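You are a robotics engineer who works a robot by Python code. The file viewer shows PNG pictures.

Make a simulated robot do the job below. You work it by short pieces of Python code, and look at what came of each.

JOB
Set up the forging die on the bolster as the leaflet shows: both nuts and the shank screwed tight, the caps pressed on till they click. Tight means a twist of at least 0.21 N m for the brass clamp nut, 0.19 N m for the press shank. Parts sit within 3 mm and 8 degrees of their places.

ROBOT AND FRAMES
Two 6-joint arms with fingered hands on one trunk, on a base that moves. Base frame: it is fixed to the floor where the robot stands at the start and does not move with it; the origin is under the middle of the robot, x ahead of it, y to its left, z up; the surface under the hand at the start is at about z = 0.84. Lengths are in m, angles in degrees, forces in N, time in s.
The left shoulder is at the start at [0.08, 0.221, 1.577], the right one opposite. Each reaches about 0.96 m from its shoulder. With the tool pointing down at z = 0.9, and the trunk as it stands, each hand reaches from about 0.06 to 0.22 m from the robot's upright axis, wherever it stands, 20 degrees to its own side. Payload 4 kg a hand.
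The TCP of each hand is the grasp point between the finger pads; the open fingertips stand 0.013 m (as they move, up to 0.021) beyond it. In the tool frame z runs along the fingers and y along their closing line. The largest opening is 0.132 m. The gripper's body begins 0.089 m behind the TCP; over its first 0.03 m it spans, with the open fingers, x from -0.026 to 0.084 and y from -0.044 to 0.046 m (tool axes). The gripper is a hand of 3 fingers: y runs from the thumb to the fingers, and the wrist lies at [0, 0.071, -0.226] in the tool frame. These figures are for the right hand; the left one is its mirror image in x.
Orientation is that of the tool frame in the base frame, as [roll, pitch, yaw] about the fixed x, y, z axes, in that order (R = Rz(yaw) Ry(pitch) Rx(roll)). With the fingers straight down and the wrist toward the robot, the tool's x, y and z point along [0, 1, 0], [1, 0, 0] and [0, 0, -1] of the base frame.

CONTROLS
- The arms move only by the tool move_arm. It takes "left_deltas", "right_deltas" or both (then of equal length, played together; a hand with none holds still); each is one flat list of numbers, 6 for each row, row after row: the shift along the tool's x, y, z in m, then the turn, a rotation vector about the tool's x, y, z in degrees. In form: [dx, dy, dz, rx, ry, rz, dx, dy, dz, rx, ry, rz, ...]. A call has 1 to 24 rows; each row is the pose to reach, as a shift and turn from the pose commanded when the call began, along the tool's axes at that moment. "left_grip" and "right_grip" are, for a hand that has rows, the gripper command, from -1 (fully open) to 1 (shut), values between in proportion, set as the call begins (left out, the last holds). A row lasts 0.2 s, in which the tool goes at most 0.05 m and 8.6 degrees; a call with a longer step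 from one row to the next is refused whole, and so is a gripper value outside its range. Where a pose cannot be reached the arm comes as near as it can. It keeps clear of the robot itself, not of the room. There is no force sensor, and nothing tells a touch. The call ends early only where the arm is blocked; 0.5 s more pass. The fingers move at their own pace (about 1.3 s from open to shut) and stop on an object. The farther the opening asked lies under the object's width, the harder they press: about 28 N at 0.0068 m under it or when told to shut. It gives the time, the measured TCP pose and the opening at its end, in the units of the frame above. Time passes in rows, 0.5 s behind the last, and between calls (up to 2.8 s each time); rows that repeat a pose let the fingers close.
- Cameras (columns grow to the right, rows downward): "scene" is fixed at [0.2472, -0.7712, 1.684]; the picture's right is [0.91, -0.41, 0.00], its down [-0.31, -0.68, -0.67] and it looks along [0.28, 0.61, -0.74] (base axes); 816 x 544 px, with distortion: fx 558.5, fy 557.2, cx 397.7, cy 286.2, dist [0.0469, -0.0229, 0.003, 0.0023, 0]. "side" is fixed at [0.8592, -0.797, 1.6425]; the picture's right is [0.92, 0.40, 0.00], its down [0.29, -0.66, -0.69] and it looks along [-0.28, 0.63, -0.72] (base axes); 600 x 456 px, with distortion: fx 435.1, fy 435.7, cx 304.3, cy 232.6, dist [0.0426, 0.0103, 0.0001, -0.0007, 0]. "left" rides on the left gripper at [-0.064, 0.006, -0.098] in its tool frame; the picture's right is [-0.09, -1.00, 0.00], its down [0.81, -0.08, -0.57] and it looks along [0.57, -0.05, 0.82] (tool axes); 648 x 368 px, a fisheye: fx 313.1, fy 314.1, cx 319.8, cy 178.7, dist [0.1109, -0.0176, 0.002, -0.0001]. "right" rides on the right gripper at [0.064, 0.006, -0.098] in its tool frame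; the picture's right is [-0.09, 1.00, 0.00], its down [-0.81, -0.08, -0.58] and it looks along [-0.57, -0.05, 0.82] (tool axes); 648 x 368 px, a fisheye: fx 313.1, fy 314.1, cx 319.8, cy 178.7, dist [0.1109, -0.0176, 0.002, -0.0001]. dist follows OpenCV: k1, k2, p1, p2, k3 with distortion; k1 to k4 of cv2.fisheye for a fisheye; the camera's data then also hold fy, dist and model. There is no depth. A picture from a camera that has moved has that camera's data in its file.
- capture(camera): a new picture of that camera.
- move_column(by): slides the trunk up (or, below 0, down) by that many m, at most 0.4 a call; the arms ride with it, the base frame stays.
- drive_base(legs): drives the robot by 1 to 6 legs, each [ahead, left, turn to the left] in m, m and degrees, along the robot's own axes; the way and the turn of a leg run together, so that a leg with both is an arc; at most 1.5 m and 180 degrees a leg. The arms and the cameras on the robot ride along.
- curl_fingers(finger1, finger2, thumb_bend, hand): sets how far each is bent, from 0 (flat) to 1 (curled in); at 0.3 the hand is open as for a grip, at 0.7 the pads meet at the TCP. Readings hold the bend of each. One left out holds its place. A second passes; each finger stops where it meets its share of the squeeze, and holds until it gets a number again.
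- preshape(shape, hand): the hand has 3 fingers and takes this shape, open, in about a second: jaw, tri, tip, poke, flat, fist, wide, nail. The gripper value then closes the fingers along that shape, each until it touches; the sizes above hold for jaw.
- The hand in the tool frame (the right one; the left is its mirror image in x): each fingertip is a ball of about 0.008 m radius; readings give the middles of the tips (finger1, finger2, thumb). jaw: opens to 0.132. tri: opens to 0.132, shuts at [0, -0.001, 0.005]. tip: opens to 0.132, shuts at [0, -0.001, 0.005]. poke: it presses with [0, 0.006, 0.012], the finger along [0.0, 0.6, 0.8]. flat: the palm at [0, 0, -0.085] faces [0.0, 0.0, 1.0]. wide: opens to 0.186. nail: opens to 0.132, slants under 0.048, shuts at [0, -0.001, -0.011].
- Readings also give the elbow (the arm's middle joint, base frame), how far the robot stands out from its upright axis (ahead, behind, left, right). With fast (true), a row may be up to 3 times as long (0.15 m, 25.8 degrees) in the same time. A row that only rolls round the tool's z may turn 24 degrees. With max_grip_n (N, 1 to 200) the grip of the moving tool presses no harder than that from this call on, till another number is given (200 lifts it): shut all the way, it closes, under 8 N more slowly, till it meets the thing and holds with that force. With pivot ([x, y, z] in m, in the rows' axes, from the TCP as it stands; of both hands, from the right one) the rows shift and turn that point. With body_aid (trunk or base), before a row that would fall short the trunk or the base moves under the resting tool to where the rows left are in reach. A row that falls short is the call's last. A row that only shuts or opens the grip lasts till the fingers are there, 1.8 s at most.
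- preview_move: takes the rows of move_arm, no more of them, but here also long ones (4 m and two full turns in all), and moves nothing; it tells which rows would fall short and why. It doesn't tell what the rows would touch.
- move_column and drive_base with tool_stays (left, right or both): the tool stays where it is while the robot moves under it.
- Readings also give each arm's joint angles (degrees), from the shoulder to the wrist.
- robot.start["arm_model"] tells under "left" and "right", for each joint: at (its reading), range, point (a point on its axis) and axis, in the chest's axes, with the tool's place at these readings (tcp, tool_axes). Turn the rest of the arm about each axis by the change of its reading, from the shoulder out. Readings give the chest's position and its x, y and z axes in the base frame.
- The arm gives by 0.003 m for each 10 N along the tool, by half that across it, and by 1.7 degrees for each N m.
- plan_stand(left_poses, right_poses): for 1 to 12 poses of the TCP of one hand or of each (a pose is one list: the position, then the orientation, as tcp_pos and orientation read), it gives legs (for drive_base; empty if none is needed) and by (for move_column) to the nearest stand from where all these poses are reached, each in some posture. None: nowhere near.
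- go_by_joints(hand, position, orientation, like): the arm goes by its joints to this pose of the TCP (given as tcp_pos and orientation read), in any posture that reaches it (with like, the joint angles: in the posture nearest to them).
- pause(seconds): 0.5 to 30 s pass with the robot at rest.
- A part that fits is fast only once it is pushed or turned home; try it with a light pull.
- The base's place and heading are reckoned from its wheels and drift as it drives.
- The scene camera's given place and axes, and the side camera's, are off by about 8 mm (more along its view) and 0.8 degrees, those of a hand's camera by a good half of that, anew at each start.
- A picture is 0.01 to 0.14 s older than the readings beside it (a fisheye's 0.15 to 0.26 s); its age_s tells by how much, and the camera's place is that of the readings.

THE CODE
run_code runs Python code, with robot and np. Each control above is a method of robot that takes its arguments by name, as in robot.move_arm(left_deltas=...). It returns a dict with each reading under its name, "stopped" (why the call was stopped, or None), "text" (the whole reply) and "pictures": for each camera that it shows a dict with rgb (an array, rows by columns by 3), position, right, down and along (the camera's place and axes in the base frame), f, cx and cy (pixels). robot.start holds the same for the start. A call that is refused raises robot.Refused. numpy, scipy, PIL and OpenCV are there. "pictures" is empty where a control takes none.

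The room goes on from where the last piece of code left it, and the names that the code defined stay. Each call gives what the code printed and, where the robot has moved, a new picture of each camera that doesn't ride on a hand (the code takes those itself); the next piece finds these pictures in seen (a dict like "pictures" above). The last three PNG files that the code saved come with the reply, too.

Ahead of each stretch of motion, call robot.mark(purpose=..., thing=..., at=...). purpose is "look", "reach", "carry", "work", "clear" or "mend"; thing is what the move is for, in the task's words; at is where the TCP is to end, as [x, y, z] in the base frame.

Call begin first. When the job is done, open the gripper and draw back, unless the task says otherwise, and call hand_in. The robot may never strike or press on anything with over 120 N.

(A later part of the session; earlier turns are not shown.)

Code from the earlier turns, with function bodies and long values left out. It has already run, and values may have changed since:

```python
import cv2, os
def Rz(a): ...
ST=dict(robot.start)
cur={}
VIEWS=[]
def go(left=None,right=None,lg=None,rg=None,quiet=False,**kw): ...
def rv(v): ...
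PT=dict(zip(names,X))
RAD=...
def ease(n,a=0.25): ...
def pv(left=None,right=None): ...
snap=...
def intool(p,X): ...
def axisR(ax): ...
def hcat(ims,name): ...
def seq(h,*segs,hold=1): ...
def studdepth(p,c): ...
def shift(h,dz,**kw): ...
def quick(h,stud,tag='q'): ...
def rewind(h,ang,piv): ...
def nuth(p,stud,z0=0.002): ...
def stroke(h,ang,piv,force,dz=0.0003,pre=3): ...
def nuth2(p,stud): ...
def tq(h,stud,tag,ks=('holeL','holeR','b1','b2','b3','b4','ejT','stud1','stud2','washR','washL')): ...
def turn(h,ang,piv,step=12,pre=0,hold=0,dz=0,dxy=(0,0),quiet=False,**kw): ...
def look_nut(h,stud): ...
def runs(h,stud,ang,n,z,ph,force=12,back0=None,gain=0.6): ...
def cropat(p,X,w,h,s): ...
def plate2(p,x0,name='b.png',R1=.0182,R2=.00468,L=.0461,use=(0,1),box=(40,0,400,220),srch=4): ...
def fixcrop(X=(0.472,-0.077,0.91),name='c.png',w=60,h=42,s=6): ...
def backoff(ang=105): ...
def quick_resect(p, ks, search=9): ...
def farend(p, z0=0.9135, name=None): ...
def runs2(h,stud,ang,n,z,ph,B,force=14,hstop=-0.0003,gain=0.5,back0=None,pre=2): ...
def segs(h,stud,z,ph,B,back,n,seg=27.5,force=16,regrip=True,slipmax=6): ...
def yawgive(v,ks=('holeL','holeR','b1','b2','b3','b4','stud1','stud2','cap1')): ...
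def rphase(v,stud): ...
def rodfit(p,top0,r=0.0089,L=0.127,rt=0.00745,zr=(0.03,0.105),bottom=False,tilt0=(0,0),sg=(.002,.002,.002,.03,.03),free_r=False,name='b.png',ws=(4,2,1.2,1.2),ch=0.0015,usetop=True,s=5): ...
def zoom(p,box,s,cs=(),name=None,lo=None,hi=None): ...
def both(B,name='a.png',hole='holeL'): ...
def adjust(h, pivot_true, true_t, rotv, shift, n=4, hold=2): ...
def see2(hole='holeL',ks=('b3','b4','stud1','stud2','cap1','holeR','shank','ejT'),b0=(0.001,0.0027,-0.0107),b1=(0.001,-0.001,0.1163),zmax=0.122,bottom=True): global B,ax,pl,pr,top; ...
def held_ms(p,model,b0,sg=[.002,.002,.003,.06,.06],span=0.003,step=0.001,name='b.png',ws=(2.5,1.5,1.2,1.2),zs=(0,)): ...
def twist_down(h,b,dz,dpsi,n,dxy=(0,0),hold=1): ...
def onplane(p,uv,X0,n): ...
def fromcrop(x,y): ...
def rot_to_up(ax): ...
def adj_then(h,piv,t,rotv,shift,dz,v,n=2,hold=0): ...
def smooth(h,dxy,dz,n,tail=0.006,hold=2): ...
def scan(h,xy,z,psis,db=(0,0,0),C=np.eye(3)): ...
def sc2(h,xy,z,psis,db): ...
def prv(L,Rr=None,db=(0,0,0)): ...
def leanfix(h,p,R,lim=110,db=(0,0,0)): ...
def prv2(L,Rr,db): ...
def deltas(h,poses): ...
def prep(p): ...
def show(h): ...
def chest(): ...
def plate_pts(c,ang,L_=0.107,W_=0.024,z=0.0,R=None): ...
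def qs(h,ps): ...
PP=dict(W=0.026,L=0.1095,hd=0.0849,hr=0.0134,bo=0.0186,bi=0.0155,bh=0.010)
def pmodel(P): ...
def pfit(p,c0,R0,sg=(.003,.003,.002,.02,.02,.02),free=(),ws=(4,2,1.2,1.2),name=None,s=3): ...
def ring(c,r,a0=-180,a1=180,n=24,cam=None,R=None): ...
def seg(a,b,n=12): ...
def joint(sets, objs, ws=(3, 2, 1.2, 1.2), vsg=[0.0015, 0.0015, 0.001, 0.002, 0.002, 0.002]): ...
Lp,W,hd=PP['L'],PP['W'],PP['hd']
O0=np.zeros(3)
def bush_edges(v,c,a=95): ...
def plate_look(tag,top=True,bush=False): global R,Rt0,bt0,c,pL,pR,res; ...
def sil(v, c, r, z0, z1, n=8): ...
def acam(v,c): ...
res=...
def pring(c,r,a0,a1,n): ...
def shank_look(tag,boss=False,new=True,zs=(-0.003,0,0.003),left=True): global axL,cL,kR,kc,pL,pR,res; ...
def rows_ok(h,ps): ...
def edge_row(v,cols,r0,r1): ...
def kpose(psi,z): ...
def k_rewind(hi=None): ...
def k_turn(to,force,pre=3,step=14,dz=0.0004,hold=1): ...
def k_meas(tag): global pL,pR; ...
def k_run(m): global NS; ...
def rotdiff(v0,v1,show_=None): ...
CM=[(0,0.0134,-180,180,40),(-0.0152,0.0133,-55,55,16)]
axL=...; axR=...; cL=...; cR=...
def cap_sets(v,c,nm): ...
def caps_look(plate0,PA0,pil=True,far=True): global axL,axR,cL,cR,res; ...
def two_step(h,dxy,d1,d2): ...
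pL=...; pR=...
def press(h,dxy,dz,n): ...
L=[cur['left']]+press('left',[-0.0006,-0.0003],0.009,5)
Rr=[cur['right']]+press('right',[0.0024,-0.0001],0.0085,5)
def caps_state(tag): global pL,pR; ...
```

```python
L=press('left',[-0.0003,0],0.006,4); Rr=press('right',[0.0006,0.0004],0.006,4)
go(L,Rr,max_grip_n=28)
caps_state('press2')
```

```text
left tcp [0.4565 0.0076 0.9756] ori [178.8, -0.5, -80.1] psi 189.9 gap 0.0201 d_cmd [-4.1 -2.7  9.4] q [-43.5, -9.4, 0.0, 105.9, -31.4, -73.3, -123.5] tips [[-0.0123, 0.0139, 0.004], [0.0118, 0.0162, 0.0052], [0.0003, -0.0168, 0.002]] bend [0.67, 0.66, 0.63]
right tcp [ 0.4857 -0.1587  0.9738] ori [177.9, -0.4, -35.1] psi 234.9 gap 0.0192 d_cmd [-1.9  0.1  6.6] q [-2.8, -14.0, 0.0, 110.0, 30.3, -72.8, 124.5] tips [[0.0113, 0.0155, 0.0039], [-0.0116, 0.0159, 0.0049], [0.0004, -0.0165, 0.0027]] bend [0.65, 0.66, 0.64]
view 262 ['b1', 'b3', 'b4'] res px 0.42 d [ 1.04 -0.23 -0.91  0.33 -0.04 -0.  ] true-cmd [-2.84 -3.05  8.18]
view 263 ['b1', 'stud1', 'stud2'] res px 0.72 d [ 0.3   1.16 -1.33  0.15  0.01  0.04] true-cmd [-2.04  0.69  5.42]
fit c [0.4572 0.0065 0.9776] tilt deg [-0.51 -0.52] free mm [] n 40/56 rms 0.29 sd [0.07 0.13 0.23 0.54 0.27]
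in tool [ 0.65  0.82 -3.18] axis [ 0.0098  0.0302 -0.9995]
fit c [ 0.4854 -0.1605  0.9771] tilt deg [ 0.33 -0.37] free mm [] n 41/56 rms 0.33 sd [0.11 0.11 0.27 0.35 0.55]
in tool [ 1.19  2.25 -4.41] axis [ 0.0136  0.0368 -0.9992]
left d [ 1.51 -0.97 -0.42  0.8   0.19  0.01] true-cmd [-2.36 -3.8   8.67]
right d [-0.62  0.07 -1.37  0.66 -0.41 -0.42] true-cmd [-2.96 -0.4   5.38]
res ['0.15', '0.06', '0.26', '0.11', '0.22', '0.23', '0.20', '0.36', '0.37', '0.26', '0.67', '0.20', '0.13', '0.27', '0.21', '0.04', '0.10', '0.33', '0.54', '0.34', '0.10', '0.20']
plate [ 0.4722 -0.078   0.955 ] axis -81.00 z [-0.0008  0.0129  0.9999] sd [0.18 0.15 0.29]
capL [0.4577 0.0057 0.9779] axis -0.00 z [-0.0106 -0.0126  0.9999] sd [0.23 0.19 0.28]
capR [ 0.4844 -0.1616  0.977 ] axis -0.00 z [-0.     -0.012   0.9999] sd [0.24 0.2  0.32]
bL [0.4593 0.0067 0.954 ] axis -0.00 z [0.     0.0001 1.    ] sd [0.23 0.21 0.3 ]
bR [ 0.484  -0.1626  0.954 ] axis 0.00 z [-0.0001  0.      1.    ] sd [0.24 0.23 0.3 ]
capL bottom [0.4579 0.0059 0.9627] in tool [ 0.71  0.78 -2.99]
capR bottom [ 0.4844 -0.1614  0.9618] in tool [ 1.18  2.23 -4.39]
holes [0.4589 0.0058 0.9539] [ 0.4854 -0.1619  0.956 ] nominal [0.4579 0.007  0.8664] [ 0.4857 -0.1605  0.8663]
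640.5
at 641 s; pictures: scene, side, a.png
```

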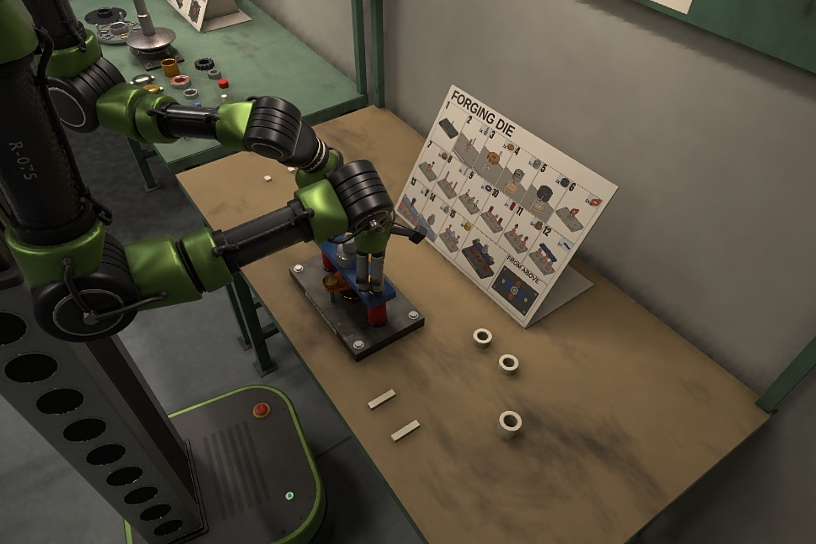

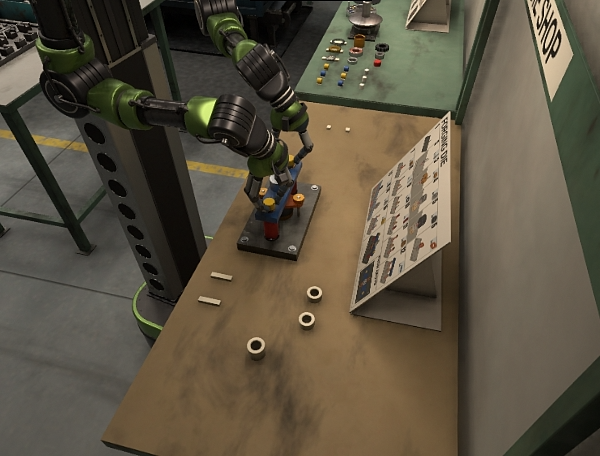

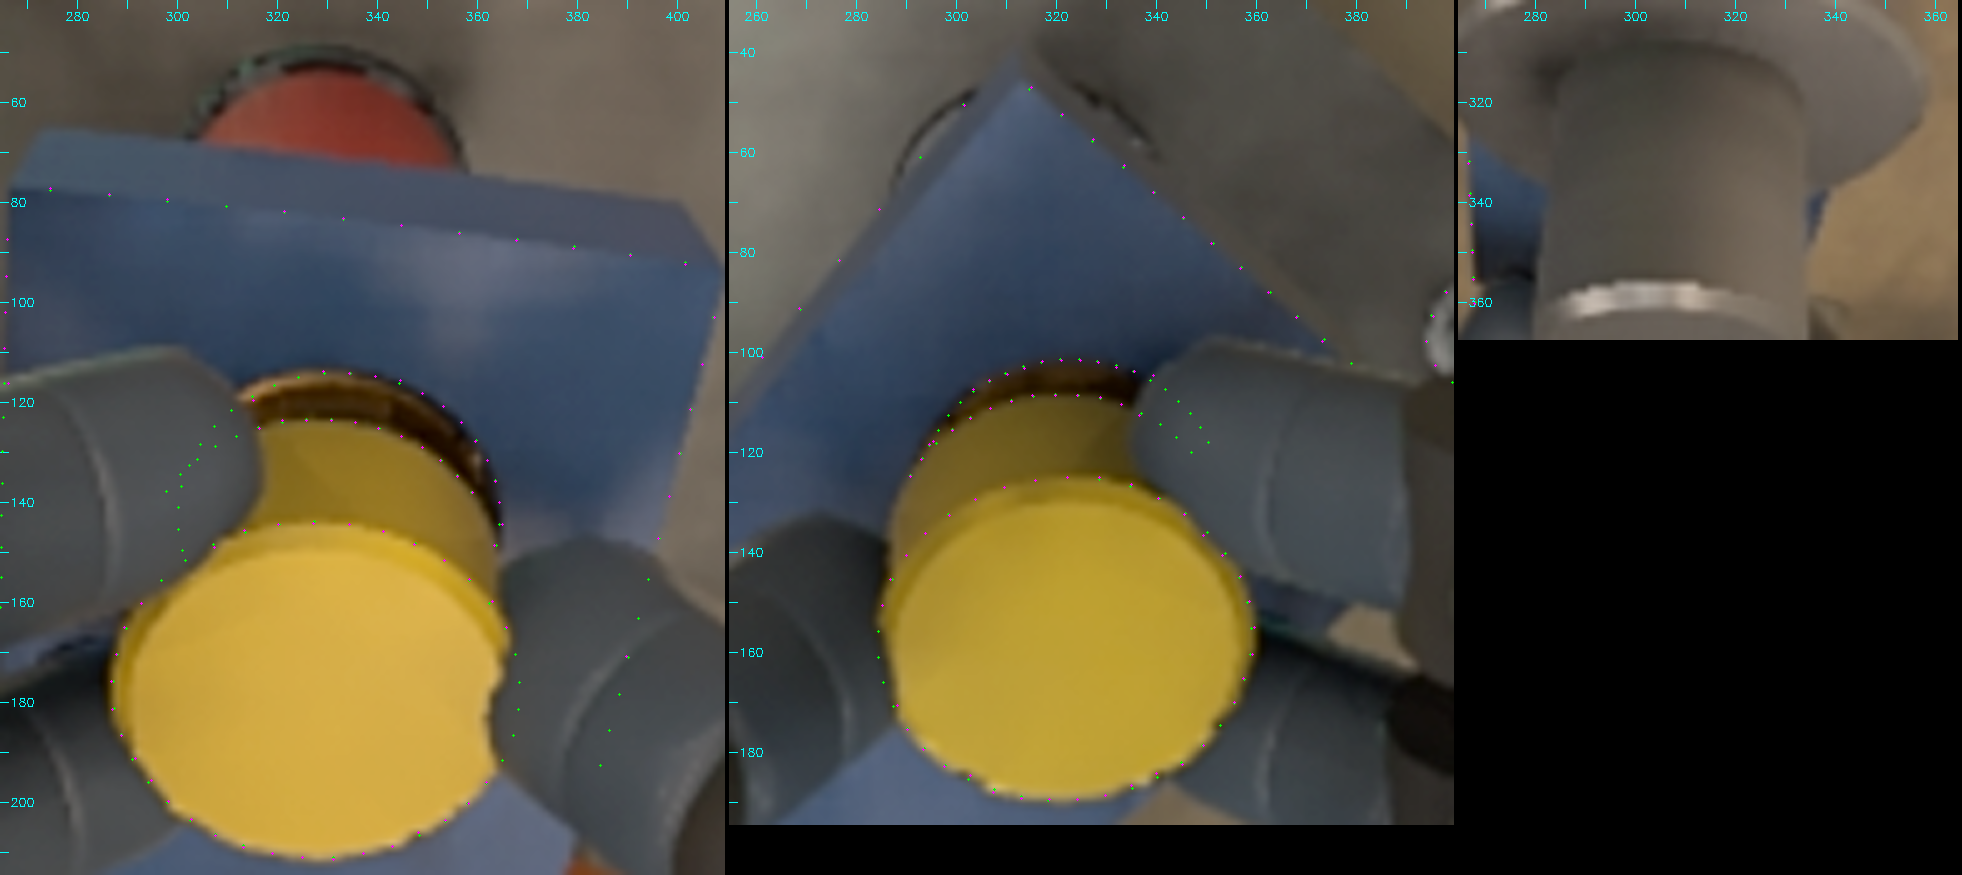

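```python
def hp(v,box,s,sig=3,gain=14):
    x0,y0,x1,y1=box; g=v['f32'].mean(2).astype(np.float32); h_=(g-cv2.GaussianBlur(g,(0,0),sig))[y0:y1,x0:x1]
    return np.repeat(cv2.resize(np.clip(128+gain*h_,0,255),None,fx=s,fy=s,interpolation=cv2.INTER_CUBIC).clip(0,255).astype(np.uint8)[...,None],3,2)
vL=[v for v in VIEWS if v['tag']=='bushL down'][0]; vR=[v for v in VIEWS if v['tag']=='bushR down'][0]; vp=[v for v in VIEWS if v['tag']=='punch released'][0]; vq=[v for v in VIEWS if v['tag']=='caps over pillars' and v['h']=='left'][0]
top=[zoom(vL,(285,140,365,245),5),zoom(vR,(280,120,360,215),5),zoom(vp,(460,0,545,60),5),zoom(vq,(300,80,370,135),6)]
bot=[hp(vL,(285,140,365,245),5),hp(vR,(280,120,360,215),5),hp(vp,(460,0,545,60),5),hp(vq,(300,80,370,135),6)]
hcat(top,'a.png'); hcat(bot,'b.png')
```

```text
at 641 s; pictures: a.png, b.png
```

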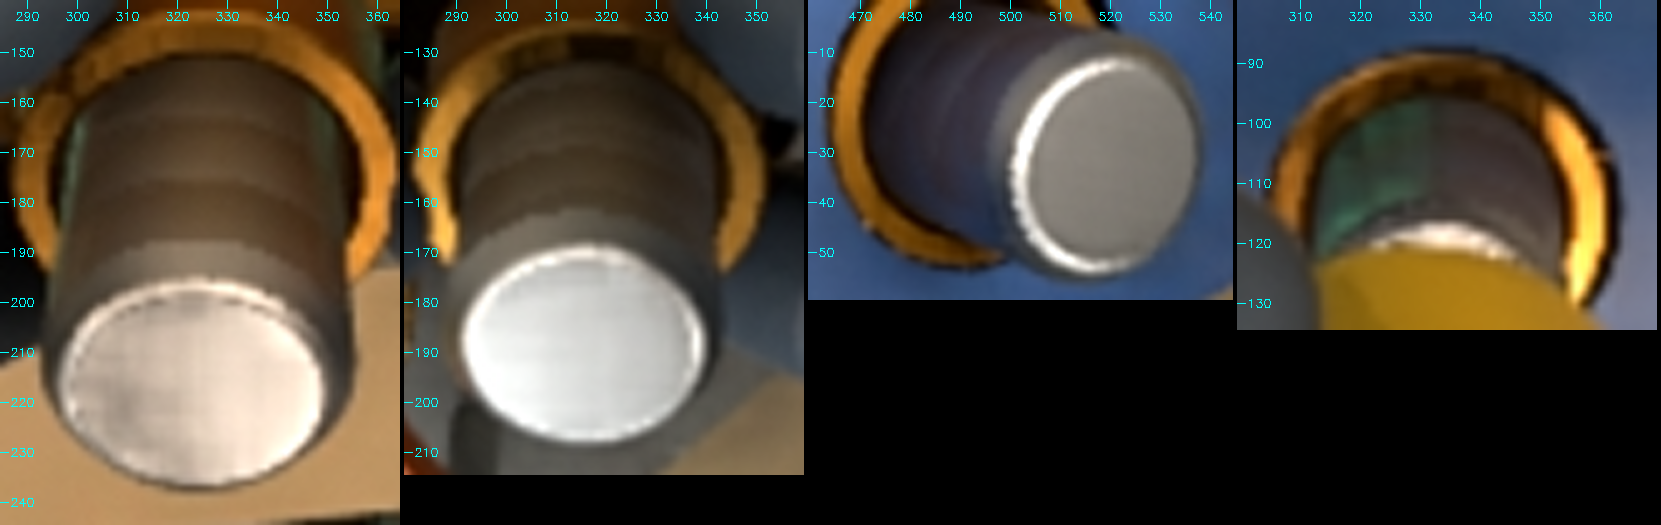

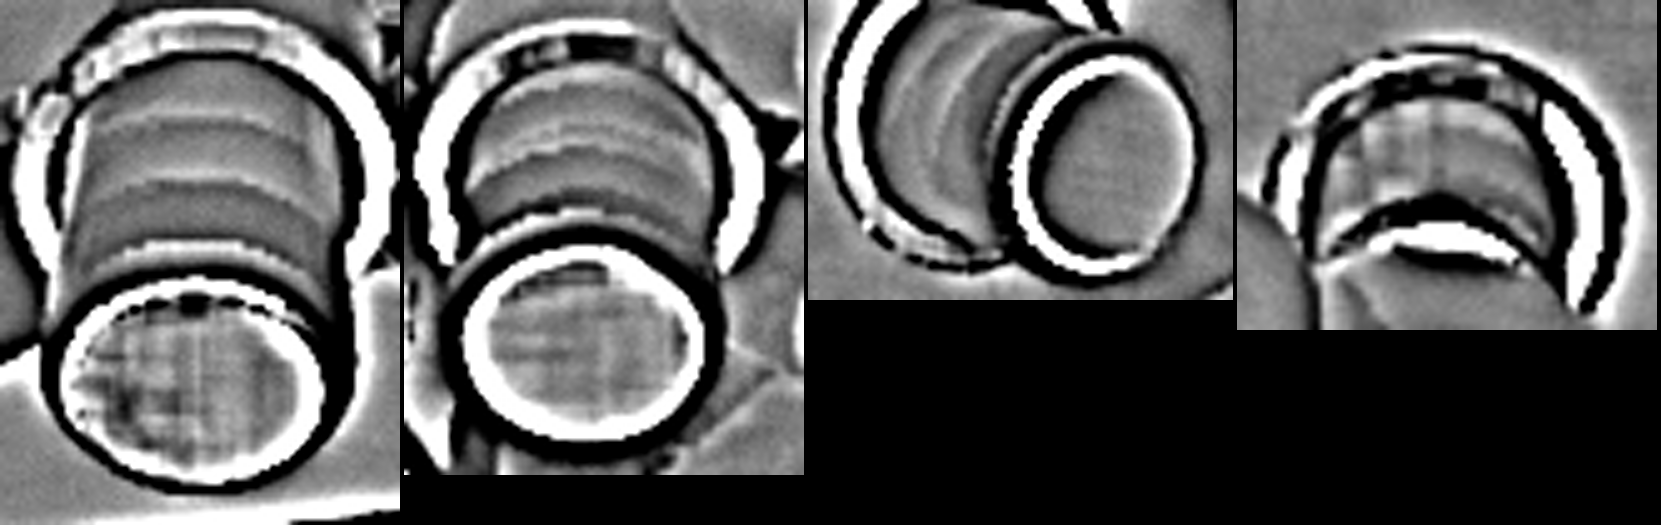

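```python
def caps_look(plate0,PA0,pil=False,zs=(-0.004,-0.002,0,0.002),show_=True):
    global res,cL,cR,axL,axR
    cL,axL,xL=held_ms(pL,CM,[0.0005,0.0006,-0.002],zs=zs,name=None,span=0.002); cR,axR,xR=held_ms(pR,CM,[0.001,0.002,-0.003],zs=zs,name=None,span=0.002)
    bl0=plate0-Rz(PA0)[:,0]*hd; br0=plate0+Rz(PA0)[:,0]*hd; aL=acam(pL,bl0); aR=acam(pR,br0)
    sets=cap_sets(pL,cL,'capL')+cap_sets(pR,cR,'capR')
    sets+=[(pL,None,ring(PT[k],RAD[k],n=16)) for k in ('b3','b4','stud2','b1','b2')]+[(pR,None,ring(PT[k],RAD[k],n=16)) for k in ('b1','b4','stud1','stud2')]
    sets+=[(pL,'plate',seg([-Lp,-W+.003,0],[-Lp,W-.003,0])),(pL,'plate',seg([-Lp,-W+.003,-0.016],[-Lp,W-.003,-0.016])),(pL,'plate',seg([-0.106,W,0],[-0.085,W,0])),(pL,'plate',seg([-0.106,-W,0],[-0.09,-W,0])),(pL,'plate',seg([0.07,-W,0],[0.106,-W,0],6)),
           (pR,'plate',seg([Lp,-0.005,-0.016],[Lp,W-.003,-0.016])),(pR,'plate',seg([0.06,W,-0.016],[0.106,W,-0.016])),(pR,'plate',seg([0.02,-W,0],[0.05,-W,0],8)),
           (pL,'plate',pring([-hd,0,0],PP['hr'],aL-40,aL+70,14)),(pR,'plate',pring([hd,0,0],PP['hr'],aR-50,aR+30,14))]
    objs=dict(plate=(plate0,Rz(PA0),[.002,.002,.0001,.0003,.0003,.02]),capL=(cL,axisR(axL),[.001,.001,.001,.02,.02,1e-4]),capR=(cR,axisR(axR),[.001,.001,.001,.02,.02,1e-4]))
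    res,pic=joint(sets,objs,ws=(2.5,1.8,1.2,1.2))
    for k,v in (('capL',pL),('capR',pR)): c,R=res[k]; print(k,'bottom',np.round(c-0.0152*R[:,2],4),'in tool',np.round(intool(v,c)*1000,2))
    c,R=res['plate']; print('holes',np.round(c-hd*R[:,0],4),np.round(c+hd*R[:,0],4),'nominal',PT['holeL'],PT['holeR'])
    if show_: hcat([pic(pL,(255,40,420,220),5),pic(pR,(245,30,400,205),5)],'a.png')
for tag in ('press1','press2'):
    pL,pR=[v for v in VIEWS if v['tag']==tag]; pL['d']=np.zeros(6); pR['d']=np.zeros(6)
    quick_resect(pL,['b1','b2','b3','b4','stud2']); quick_resect(pR,['b1','b4','stud1','stud2'])
    caps_look(np.array([0.4716,-0.0774,0.954]),-81.1)
```

```text
view 260 ['b3', 'b4', 'stud2'] res px 0.36 d [ 0.8   0.67 -0.52  0.02  0.07 -0.02] true-cmd [-2.83 -2.1   3.61]
view 261 ['b1', 'stud1', 'stud2'] res px 0.59 d [ 0.83  0.23 -0.73  0.14  0.02 -0.01] true-cmd [-1.22  0.42  1.23]
fit c [0.4572 0.0074 0.9776] tilt deg [-1.44  0.34] free mm [] n 39/56 rms 0.29 sd [0.08 0.13 0.23 0.58 0.26]
in tool [ 0.64  1.04 -1.75] axis [-0.0055  0.0497 -0.9987]
fit c [ 0.4856 -0.1611  0.9778] tilt deg [ 0.29 -1.3 ] free mm [] n 42/56 rms 0.32 sd [0.11 0.1  0.25 0.39 0.54]
in tool [ 1.22  2.15 -3.37] axis [ 0.0187  0.0516 -0.9985]
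left d [ 0.79 -0.07 -0.34  0.46  0.03  0.08] true-cmd [-2.84 -2.84  3.8 ]
right d [ 0.91 -0.04 -0.56  0.22  0.02 -0.03] true-cmd [-1.14  0.15  1.4 ]
res ['0.25', '0.16', '0.21', '0.15', '0.19', '0.29', '0.15', '0.35', '0.57', '0.39', '0.30', '0.36', '0.25', '0.19', '0.17', '0.08', '0.04', '0.08', '0.50', '0.38', '0.49', '0.38', '0.29']
plate [ 0.4712 -0.0774  0.9539] axis -81.36 z [-0.  0.  1.] sd [0.11 0.13 0.16]
capL [0.4572 0.0067 0.9777] axis 0.01 z [-0.0304 -0.      0.9995] sd [0.19 0.2  0.27]
capR [ 0.4857 -0.1614  0.978 ] axis 0.00 z [ 0.0061 -0.0247  0.9997] sd [0.2  0.18 0.31]
capL bottom [0.4577 0.0067 0.9625] in tool [ 0.65  1.04 -1.63]
capR bottom [ 0.4856 -0.161   0.9628] in tool [ 1.21  2.15 -3.33]
holes [0.4585 0.0065 0.9539] [ 0.484  -0.1614  0.9539] nominal [0.4579 0.007  0.8664] [ 0.4857 -0.1605  0.8663]
view 262 ['b1', 'b3', 'b4'] res px 0.42 d [ 1.04 -0.23 -0.91  0.33 -0.04 -0.  ] true-cmd [-2.84 -3.05  8.18]
view 263 ['b1', 'stud1', 'stud2'] res px 0.72 d [ 0.3   1.16 -1.33  0.15  0.01  0.04] true-cmd [-2.04  0.69  5.42]
fit c [0.4572 0.0065 0.9776] tilt deg [-0.56 -0.51] free mm [] n 40/56 rms 0.29 sd [0.07 0.13 0.23 0.54 0.27]
in tool [ 0.66  0.82 -3.18] axis [ 0.0095  0.031  -0.9995]
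fit c [ 0.4854 -0.1605  0.9771] tilt deg [ 0.33 -0.37] free mm [] n 41/56 rms 0.33 sd [0.11 0.11 0.27 0.35 0.55]
in tool [ 1.19  2.25 -4.41] axis [ 0.0136  0.0368 -0.9992]
left d [ 1.15 -0.6  -0.45  0.63  0.04  0.01] true-cmd [-2.72 -3.42  8.64]
right d [ 0.56  0.57 -0.9   0.25  0.03  0.05] true-cmd [-1.77  0.1   5.85]
res ['0.14', '0.06', '0.27', '0.13', '0.15', '0.26', '0.12', '0.27', '0.53', '0.60', '0.36', '0.21', '0.15', '0.25', '0.16', '0.16', '0.09', '0.26', '0.53', '0.26', '0.19', '0.18', '0.19']
plate [ 0.4714 -0.0776  0.9538] axis -81.23 z [ 0. -0.  1.] sd [0.11 0.12 0.17]
capL [0.4573 0.0061 0.9779] axis -0.00 z [-0.0127 -0.0097  0.9999] sd [0.18 0.19 0.26]
capR [ 0.4856 -0.1611  0.9775] axis 0.00 z [ 0.0057 -0.0084  0.9999] sd [0.2  0.19 0.33]
capL bottom [0.4575 0.0062 0.9627] in tool [ 0.71  0.78 -2.99]
capR bottom [ 0.4855 -0.161   0.9623] in tool [ 1.18  2.25 -4.38]
holes [0.4585 0.0063 0.9538] [ 0.4844 -0.1615  0.9538] nominal [0.4579 0.007  0.8664] [ 0.4857 -0.1605  0.8663]
at 641 s; pictures: a.png
```

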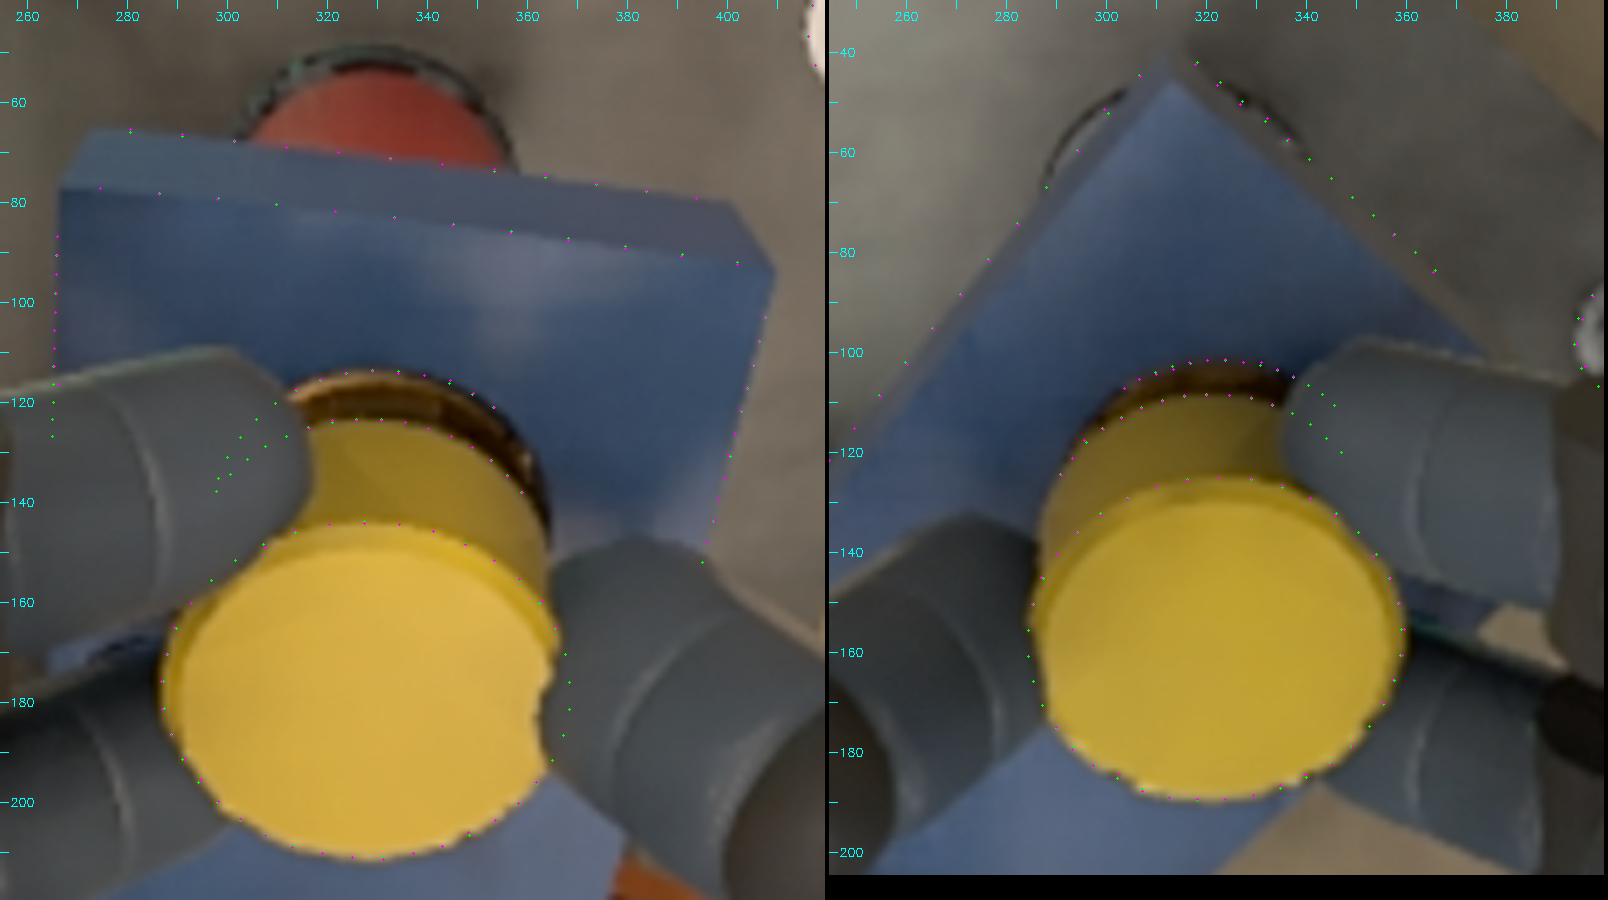

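```python
L=press('left',[0.0003,0.0004],0.006,3); Rr=press('right',[0.0004,0.0003],0.006,3)
go(L,Rr,max_grip_n=200)
def caps_state(tag,zs=(-0.006,-0.004,-0.002,0)):
    global pL,pR
    pL=snap('left',tag,6); pR=snap('right',tag,6)
    quick_resect(pL,['b1','b2','b3','b4','stud2']); quick_resect(pR,['b1','b4','stud1','stud2'])
    caps_look(np.array([0.4715,-0.0774,0.954]),-81.2,zs=zs); print(ST['clock'])
caps_state('press3')
```

```text
left tcp [0.4569 0.0079 0.9736] ori [179.1, -0.4, -80.2] psi 189.8 gap 0.021 d_cmd [-4.  -2.8 13.4] q [-43.4, -9.3, 0.0, 105.4, -31.5, -72.8, -123.2] tips [[-0.0123, 0.0139, 0.004], [0.0121, 0.0152, 0.004], [0.0003, -0.0168, 0.002]] bend [0.67, 0.66, 0.63]
right tcp [ 0.4869 -0.1586  0.9724] ori [177.8, -0.6, -35.1] psi 234.9 gap 0.0204 d_cmd [-1.1 -0.1 11.2] q [-3.0, -13.8, 0.0, 109.4, 30.2, -72.3, 124.5] tips [[0.0121, 0.0171, 0.0038], [-0.0116, 0.0159, 0.0049], [-0.0003, -0.0154, 0.0012]] bend [0.65, 0.65, 0.64]
view 264 ['b3', 'b4', 'stud2'] res px 0.47 d [ 1.05 -0.11 -0.28 -0.01  0.1   0.01] true-cmd [-2.83 -3.39 13.22]
view 265 ['stud1', 'stud2'] res px 0.02 d [ 0.25  0.93  0.09  0.    0.01 -0.04] true-cmd [-1.79  0.48 11.41]
fit c [0.4575 0.0066 0.9777] tilt deg [-0.47 -0.22] free mm [] n 42/56 rms 0.25 sd [0.07 0.12 0.21 0.52 0.27]
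in tool [ 0.64  0.82 -4.28] axis [ 0.0102  0.0257 -0.9996]
fit c [ 0.4857 -0.161   0.9783] tilt deg [0.55 0.09] free mm [] n 46/56 rms 0.29 sd [0.11 0.07 0.23 0.36 0.48]
in tool [ 1.3   2.94 -5.62] axis [ 0.0178  0.0305 -0.9994]
left d [ 0.88 -0.61  0.03  0.33 -0.01  0.11] true-cmd [-3.   -3.9  13.53]
right d [ 0.4   1.19 -0.13  0.    0.05  0.06] true-cmd [-1.64  0.73 11.19]
res ['0.19', '0.16', '0.20', '0.16', '0.21', '0.37', '0.13', '0.23', '0.76', '0.67', '0.21', '0.09', '0.16', '0.17', '0.22', '0.25', '0.08', '0.27', '0.42', '0.24', '0.11', '0.33', '0.16']
plate [ 0.4715 -0.0774  0.9539] axis -81.11 z [0. 0. 1.] sd [0.11 0.12 0.13]
capL [0.4574 0.006  0.9779] axis -0.00 z [-0.0113 -0.012   0.9999] sd [0.18 0.19 0.25]
capR [ 0.4859 -0.1607  0.9781] axis -0.00 z [ 0.0084 -0.0008  1.    ] sd [0.2  0.17 0.31]
capL bottom [0.4576 0.0062 0.9627] in tool [ 0.74  0.75 -4.14]
capR bottom [ 0.4857 -0.1607  0.9629] in tool [ 1.31  2.92 -5.61]
holes [0.4583 0.0065 0.9539] [ 0.4846 -0.1613  0.9539] nominal [0.4579 0.007  0.8664] [ 0.4857 -0.1605  0.8663]
641.6
at 642 s; pictures: scene, side, a.png
```

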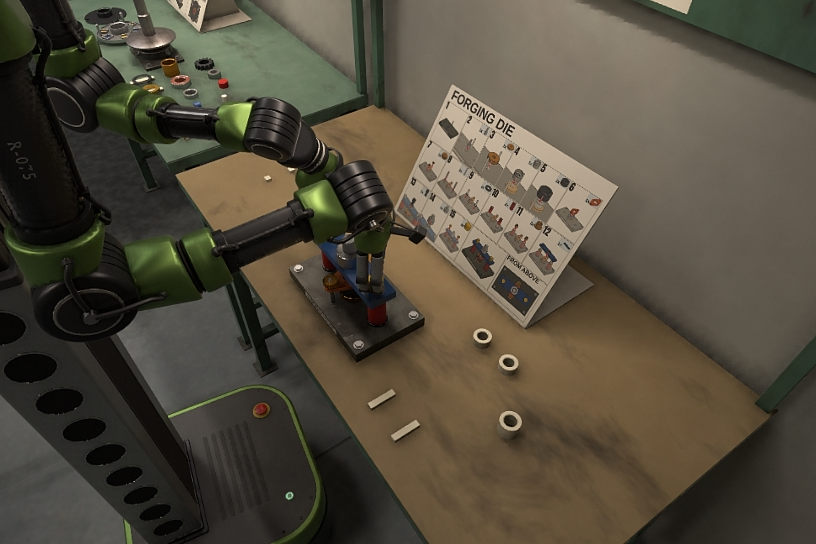

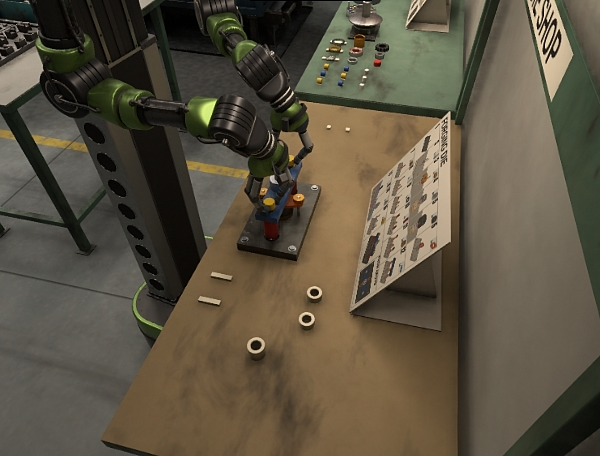

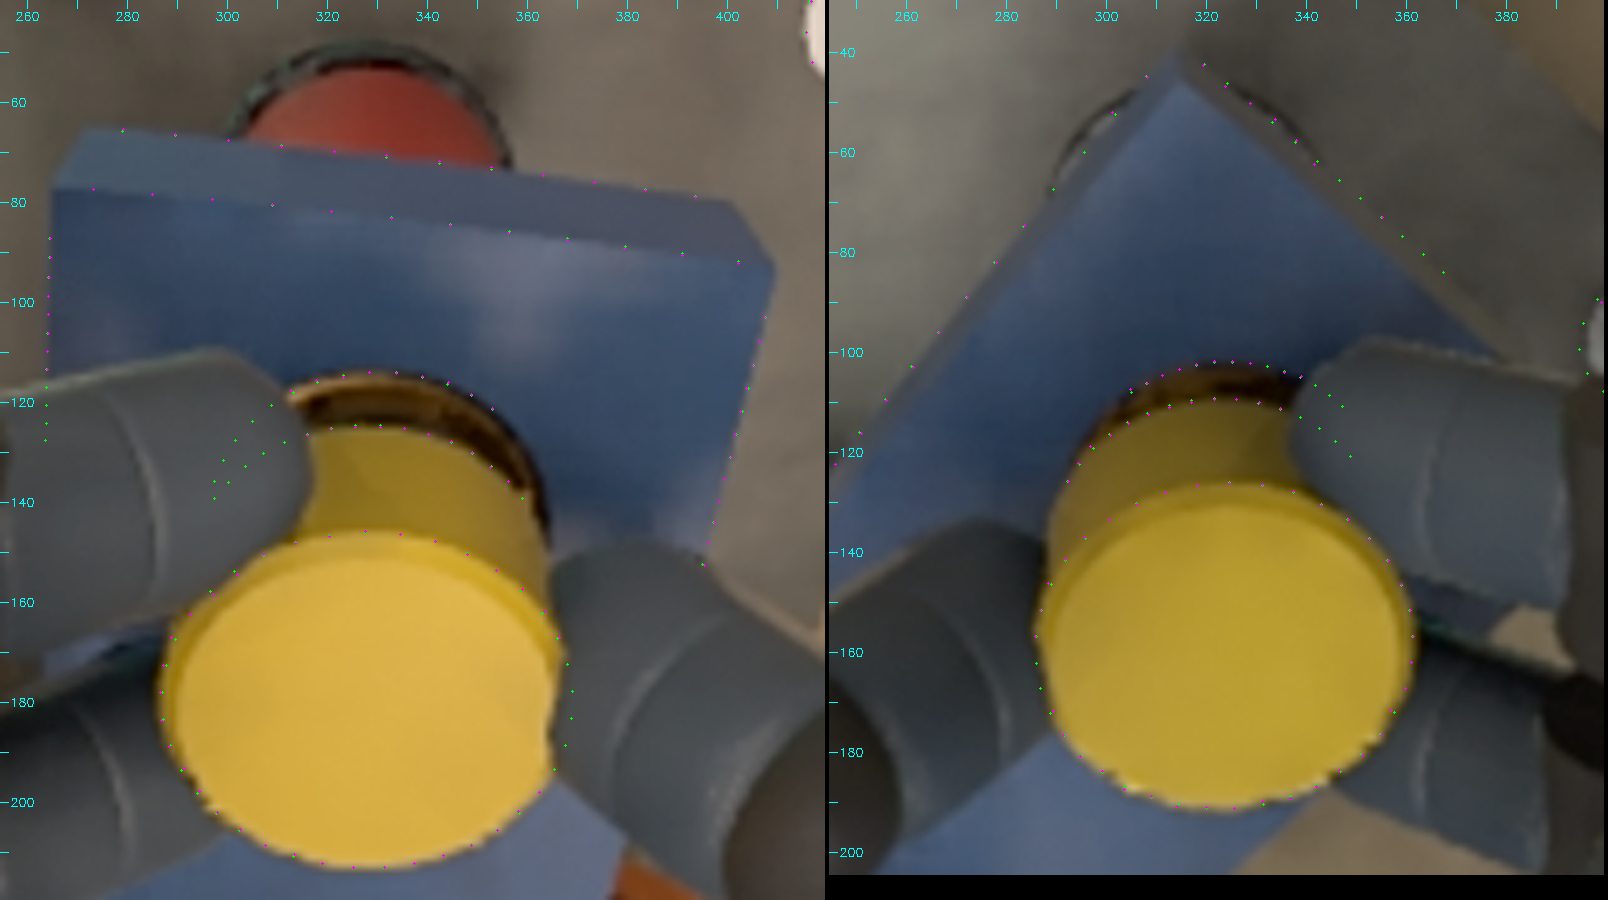

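```python
L=seq('left',([0,0,0.011],0.005),([0,0,0.0045],0.002),hold=2); Rr=seq('right',([0,0,0.011],0.005),([0,0,0.0042],0.002),hold=2)
go(L,Rr)
caps_state('pull')
```

```text
left tcp [0.4571 0.0082 0.9772] ori [178.4, -0.1, -80.0] psi 190.0 gap 0.0203 d_cmd [-3.8 -2.5  1.5] q [-43.6, -9.5, 0.0, 106.5, -31.3, -74.1, -123.8] tips [[-0.0123, 0.0139, 0.004], [0.0124, 0.016, 0.0054], [0.0003, -0.0168, 0.002]] bend [0.67, 0.65, 0.63]
right tcp [ 0.487  -0.1591  0.9767] ori [177.9, -0.1, -35.0] psi 235.0 gap 0.0199 d_cmd [-1.  -0.6  0.3] q [-2.8, -14.2, 0.0, 110.9, 30.4, -73.3, 124.9] tips [[0.0124, 0.017, 0.0048], [-0.0117, 0.0166, 0.005], [-0.0003, -0.0154, 0.0012]] bend [0.65, 0.65, 0.64]
view 266 ['b1', 'b3', 'b4', 'stud2'] res px 0.48 d [ 0.62 -0.25 -0.91  0.29 -0.01  0.01] true-cmd [-2.96 -2.91  0.11]
view 267 ['b1', 'stud1', 'stud2'] res px 0.77 d [ 0.43  1.   -1.18  0.14  0.01  0.02] true-cmd [-1.39  0.9  -0.5 ]
fit c [0.4572 0.0069 0.9779] tilt deg [-0.23 -0.33] free mm [] n 38/56 rms 0.29 sd [0.07 0.14 0.25 0.68 0.3 ]
in tool [ 0.78  0.98 -2.03] axis [ 0.0018  0.0307 -0.9995]
fit c [ 0.4859 -0.161   0.9799] tilt deg [ 0.46 -0.44] free mm [] n 43/56 rms 0.32 sd [0.11 0.1  0.27 0.38 0.51]
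in tool [ 1.32  3.3  -3.9 ] axis [ 0.0123  0.0347 -0.9993]
left d [ 0.77 -0.56 -0.7   0.51  0.07 -0.  ] true-cmd [-2.81 -3.23  0.33]
right d [ 0.47  0.45 -0.94  0.27 -0.02 -0.01] true-cmd [-1.34  0.35 -0.25]
res ['0.21', '0.17', '0.25', '0.16', '0.22', '0.35', '0.18', '0.33', '0.73', '0.58', '0.38', '0.25', '0.28', '0.17', '0.13', '0.16', '0.03', '0.07', '0.78', '0.36', '0.24', '0.22', '0.15']
plate [ 0.4716 -0.0774  0.9539] axis -81.13 z [ 0. -0.  1.] sd [0.12 0.13 0.13]
capL [0.4574 0.0066 0.978 ] axis -0.00 z [-0.0109 -0.0057  0.9999] sd [0.2  0.2  0.27]
capR [ 0.4859 -0.1615  0.98  ] axis 0.00 z [ 0.0091 -0.0113  0.9999] sd [0.2  0.19 0.34]
capL bottom [0.4575 0.0066 0.9628] in tool [ 0.78  0.98 -2.  ]
capR bottom [ 0.4858 -0.1613  0.9648] in tool [ 1.29  3.28 -3.81]
holes [0.4585 0.0064 0.9539] [ 0.4847 -0.1613  0.9539] nominal [0.4579 0.007  0.8664] [ 0.4857 -0.1605  0.8663]
643.6
at 644 s; pictures: scene, side, a.png
```

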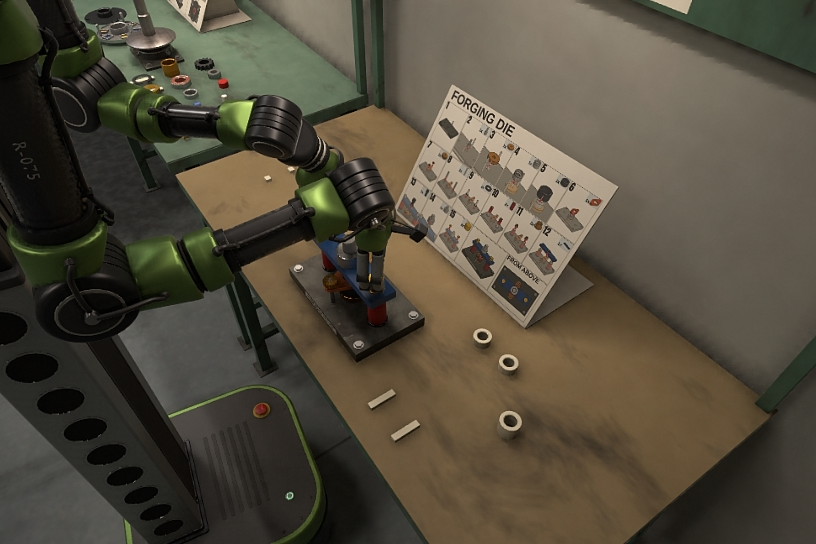

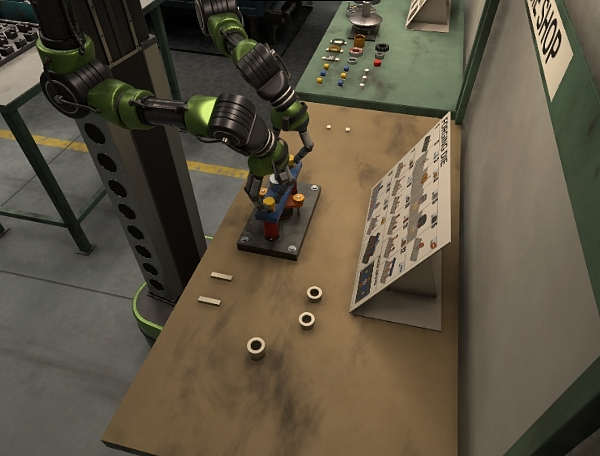

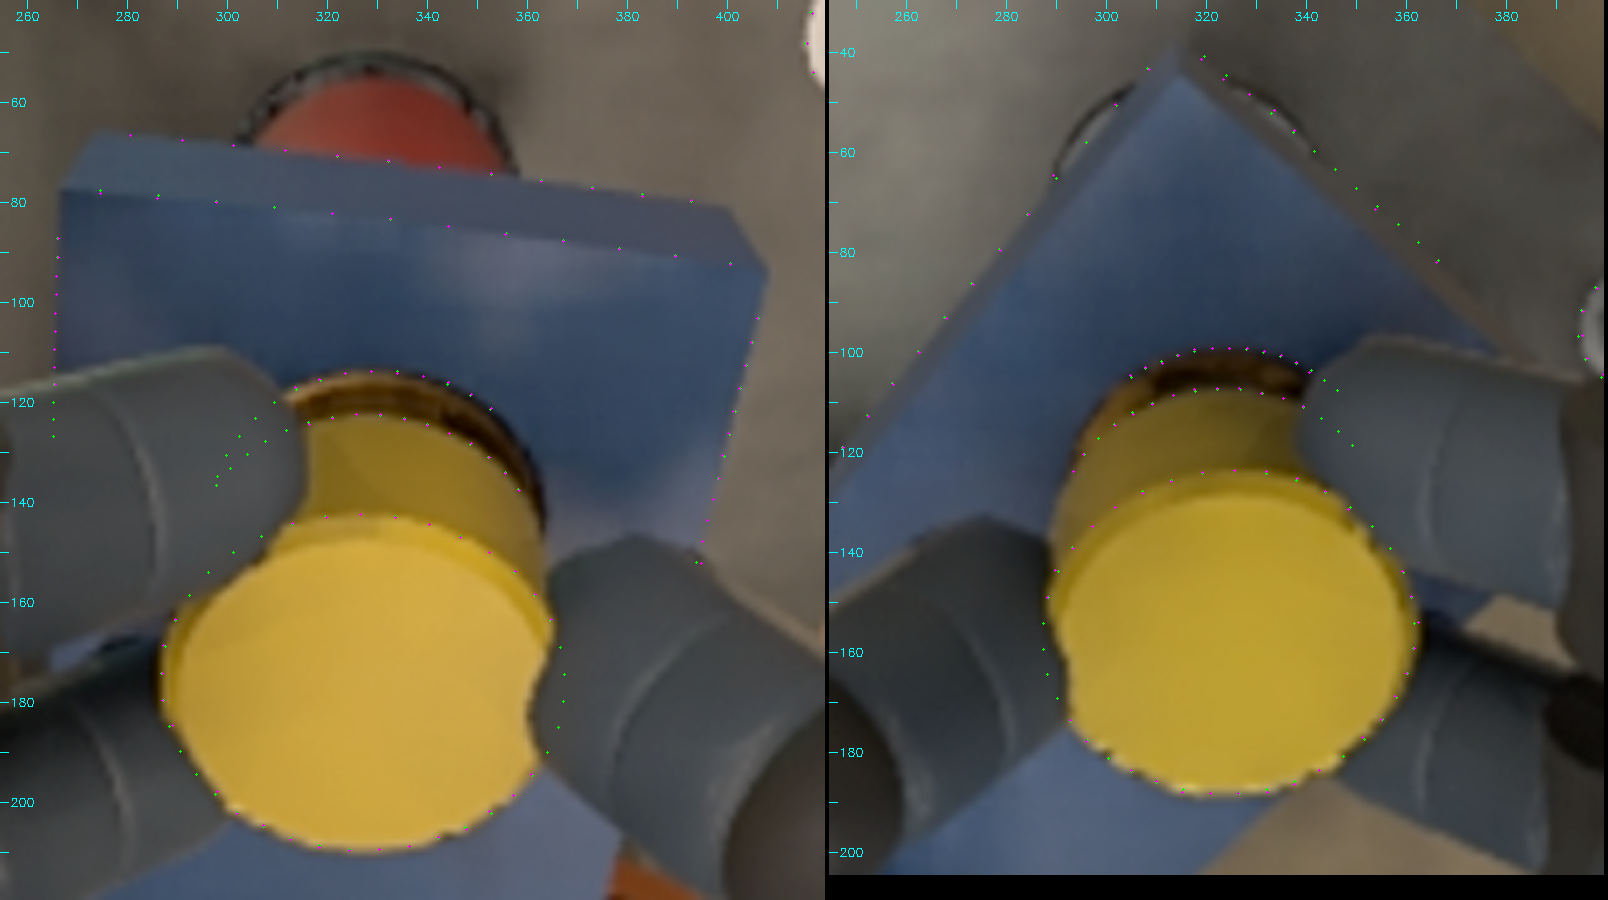

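```python
C_before={h:cur[h] for h in cur}
def rock(h,b,deg,dz,n=3):
    p,R=cur[h]; X=p+R@np.array(b); ps=[]
    for s in ease(n,0.3):
        R2=R@rv([0,np.radians(deg)*s,0]); ps.append((X+[0,0,dz*s]-R2@np.array(b),R2))
    return ps+[ps[-1]]*2
L=[cur['left']]+rock('left',[0.0008,0.0009,0.005],4,0.001); Rr=[cur['right']]+rock('right',[0.0013,0.003,0.0035],-4,0.0)
if pv(L,Rr):
    go(L,Rr,max_grip_n=10)
    caps_state('rock')
    for v,k in ((pL,'capL'),(pR,'capR')): print(k,'hand up-axis',np.round(-v['Rt'][:,2],3),'cap axis',np.round(res[k][1][:,2],3))
```

```text
left rows 6 min margin 39.9 at 3 step 0.000 1.8 jump 2
   column 0.170 elbow z 1.201
right rows 6 min margin 37.2 at 0 step 0.000 1.8 jump 2
   column 0.140 elbow z 1.202
every row is in reach
left tcp [0.457  0.0087 0.9759] ori [178.6, -4.2, -79.9] psi 190.0 gap 0.0186 d_cmd [-3.9 -2.4 -0.7] q [-41.8, -11.5, 0.0, 108.3, -28.9, -70.4, -123.3] tips [[-0.0119, 0.0137, 0.005], [0.0116, 0.0162, 0.0067], [0.0001, -0.0188, 0.0044]] bend [0.67, 0.65, 0.63]
right tcp [ 0.4889 -0.1585  0.9786] ori [178.3, 3.5, -35.0] psi 235.1 gap 0.0175 d_cmd [0.7 0.1 2.2] q [-0.9, -12.3, 0.0, 109.2, 33.0, -76.8, 125.1] tips [[0.0122, 0.0173, 0.0045], [-0.0115, 0.0169, 0.0065], [-0.0001, -0.0166, 0.0032]] bend [0.64, 0.64, 0.65]
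view 268 ['b4', 'stud2'] res px 0.01 d [ 0.75 -0.13 -0.19  0.   -0.   -0.01] true-cmd [-3.03 -2.74 -0.56]
view 269 ['b1', 'b4', 'stud1', 'stud2'] res px 0.80 d [-1.08  0.74 -2.82  0.07 -0.01 -0.11] true-cmd [-1.06  0.96 -0.3 ]
fit c [0.4579 0.0074 0.9771] tilt deg [-0.25  0.72] free mm [] n 42/56 rms 0.34 sd [0.08 0.14 0.22 0.56 0.28]
in tool [ 0.99  0.1  -0.91] axis [ 0.0592  0.0263 -0.9979]
fit c [ 0.4863 -0.1606  0.979 ] tilt deg [ 1.05 -0.39] free mm [] n 44/56 rms 0.34 sd [0.14 0.11 0.29 0.4  0.6 ]
in tool [ 0.77  2.95 -2.87] axis [-0.0432  0.0235 -0.9988]
left d [ 0.33 -0.13  0.47  0.24 -0.06  0.06] true-cmd [-3.45 -2.75  0.1 ]
right d [-0.83  0.29 -2.38  0.11  0.01 -0.04] true-cmd [-0.81  0.51  0.14]
res ['0.16', '0.15', '0.14', '0.24', '0.24', '0.30', '0.12', '0.20', '0.58', '0.65', '0.22', '0.33', '0.11', '0.13', '0.17', '0.07', '0.11', '0.14', '0.28', '0.13', '0.36', '0.27', '0.39']
plate [ 0.4716 -0.0771  0.9538] axis -80.88 z [ 0. -0.  1.] sd [0.11 0.13 0.18]
capL [0.4575 0.0073 0.9776] axis 0.01 z [-0.0132  0.0101  0.9999] sd [0.19 0.2  0.27]
capR [ 0.4866 -0.1611  0.9796] axis 0.00 z [ 0.0163 -0.0084  0.9998] sd [0.21 0.18 0.33]
capL bottom [0.4577 0.0072 0.9624] in tool [ 1.03  0.09 -0.82]
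capR bottom [ 0.4864 -0.1609  0.9644] in tool [ 0.82  2.95 -2.96]
holes [0.4581 0.0067 0.9538] [ 0.485  -0.1609  0.9538] nominal [0.4579 0.007  0.8664] [ 0.4857 -0.1605  0.8663]
645.3
capL hand up-axis [0.01  0.071 0.997] cap axis [-0.013  0.01   1.   ]
capR hand up-axis [ 0.067 -0.013  0.998] cap axis [ 0.016 -0.008  1.   ]
at 645 s; pictures: scene, side, a.png
```

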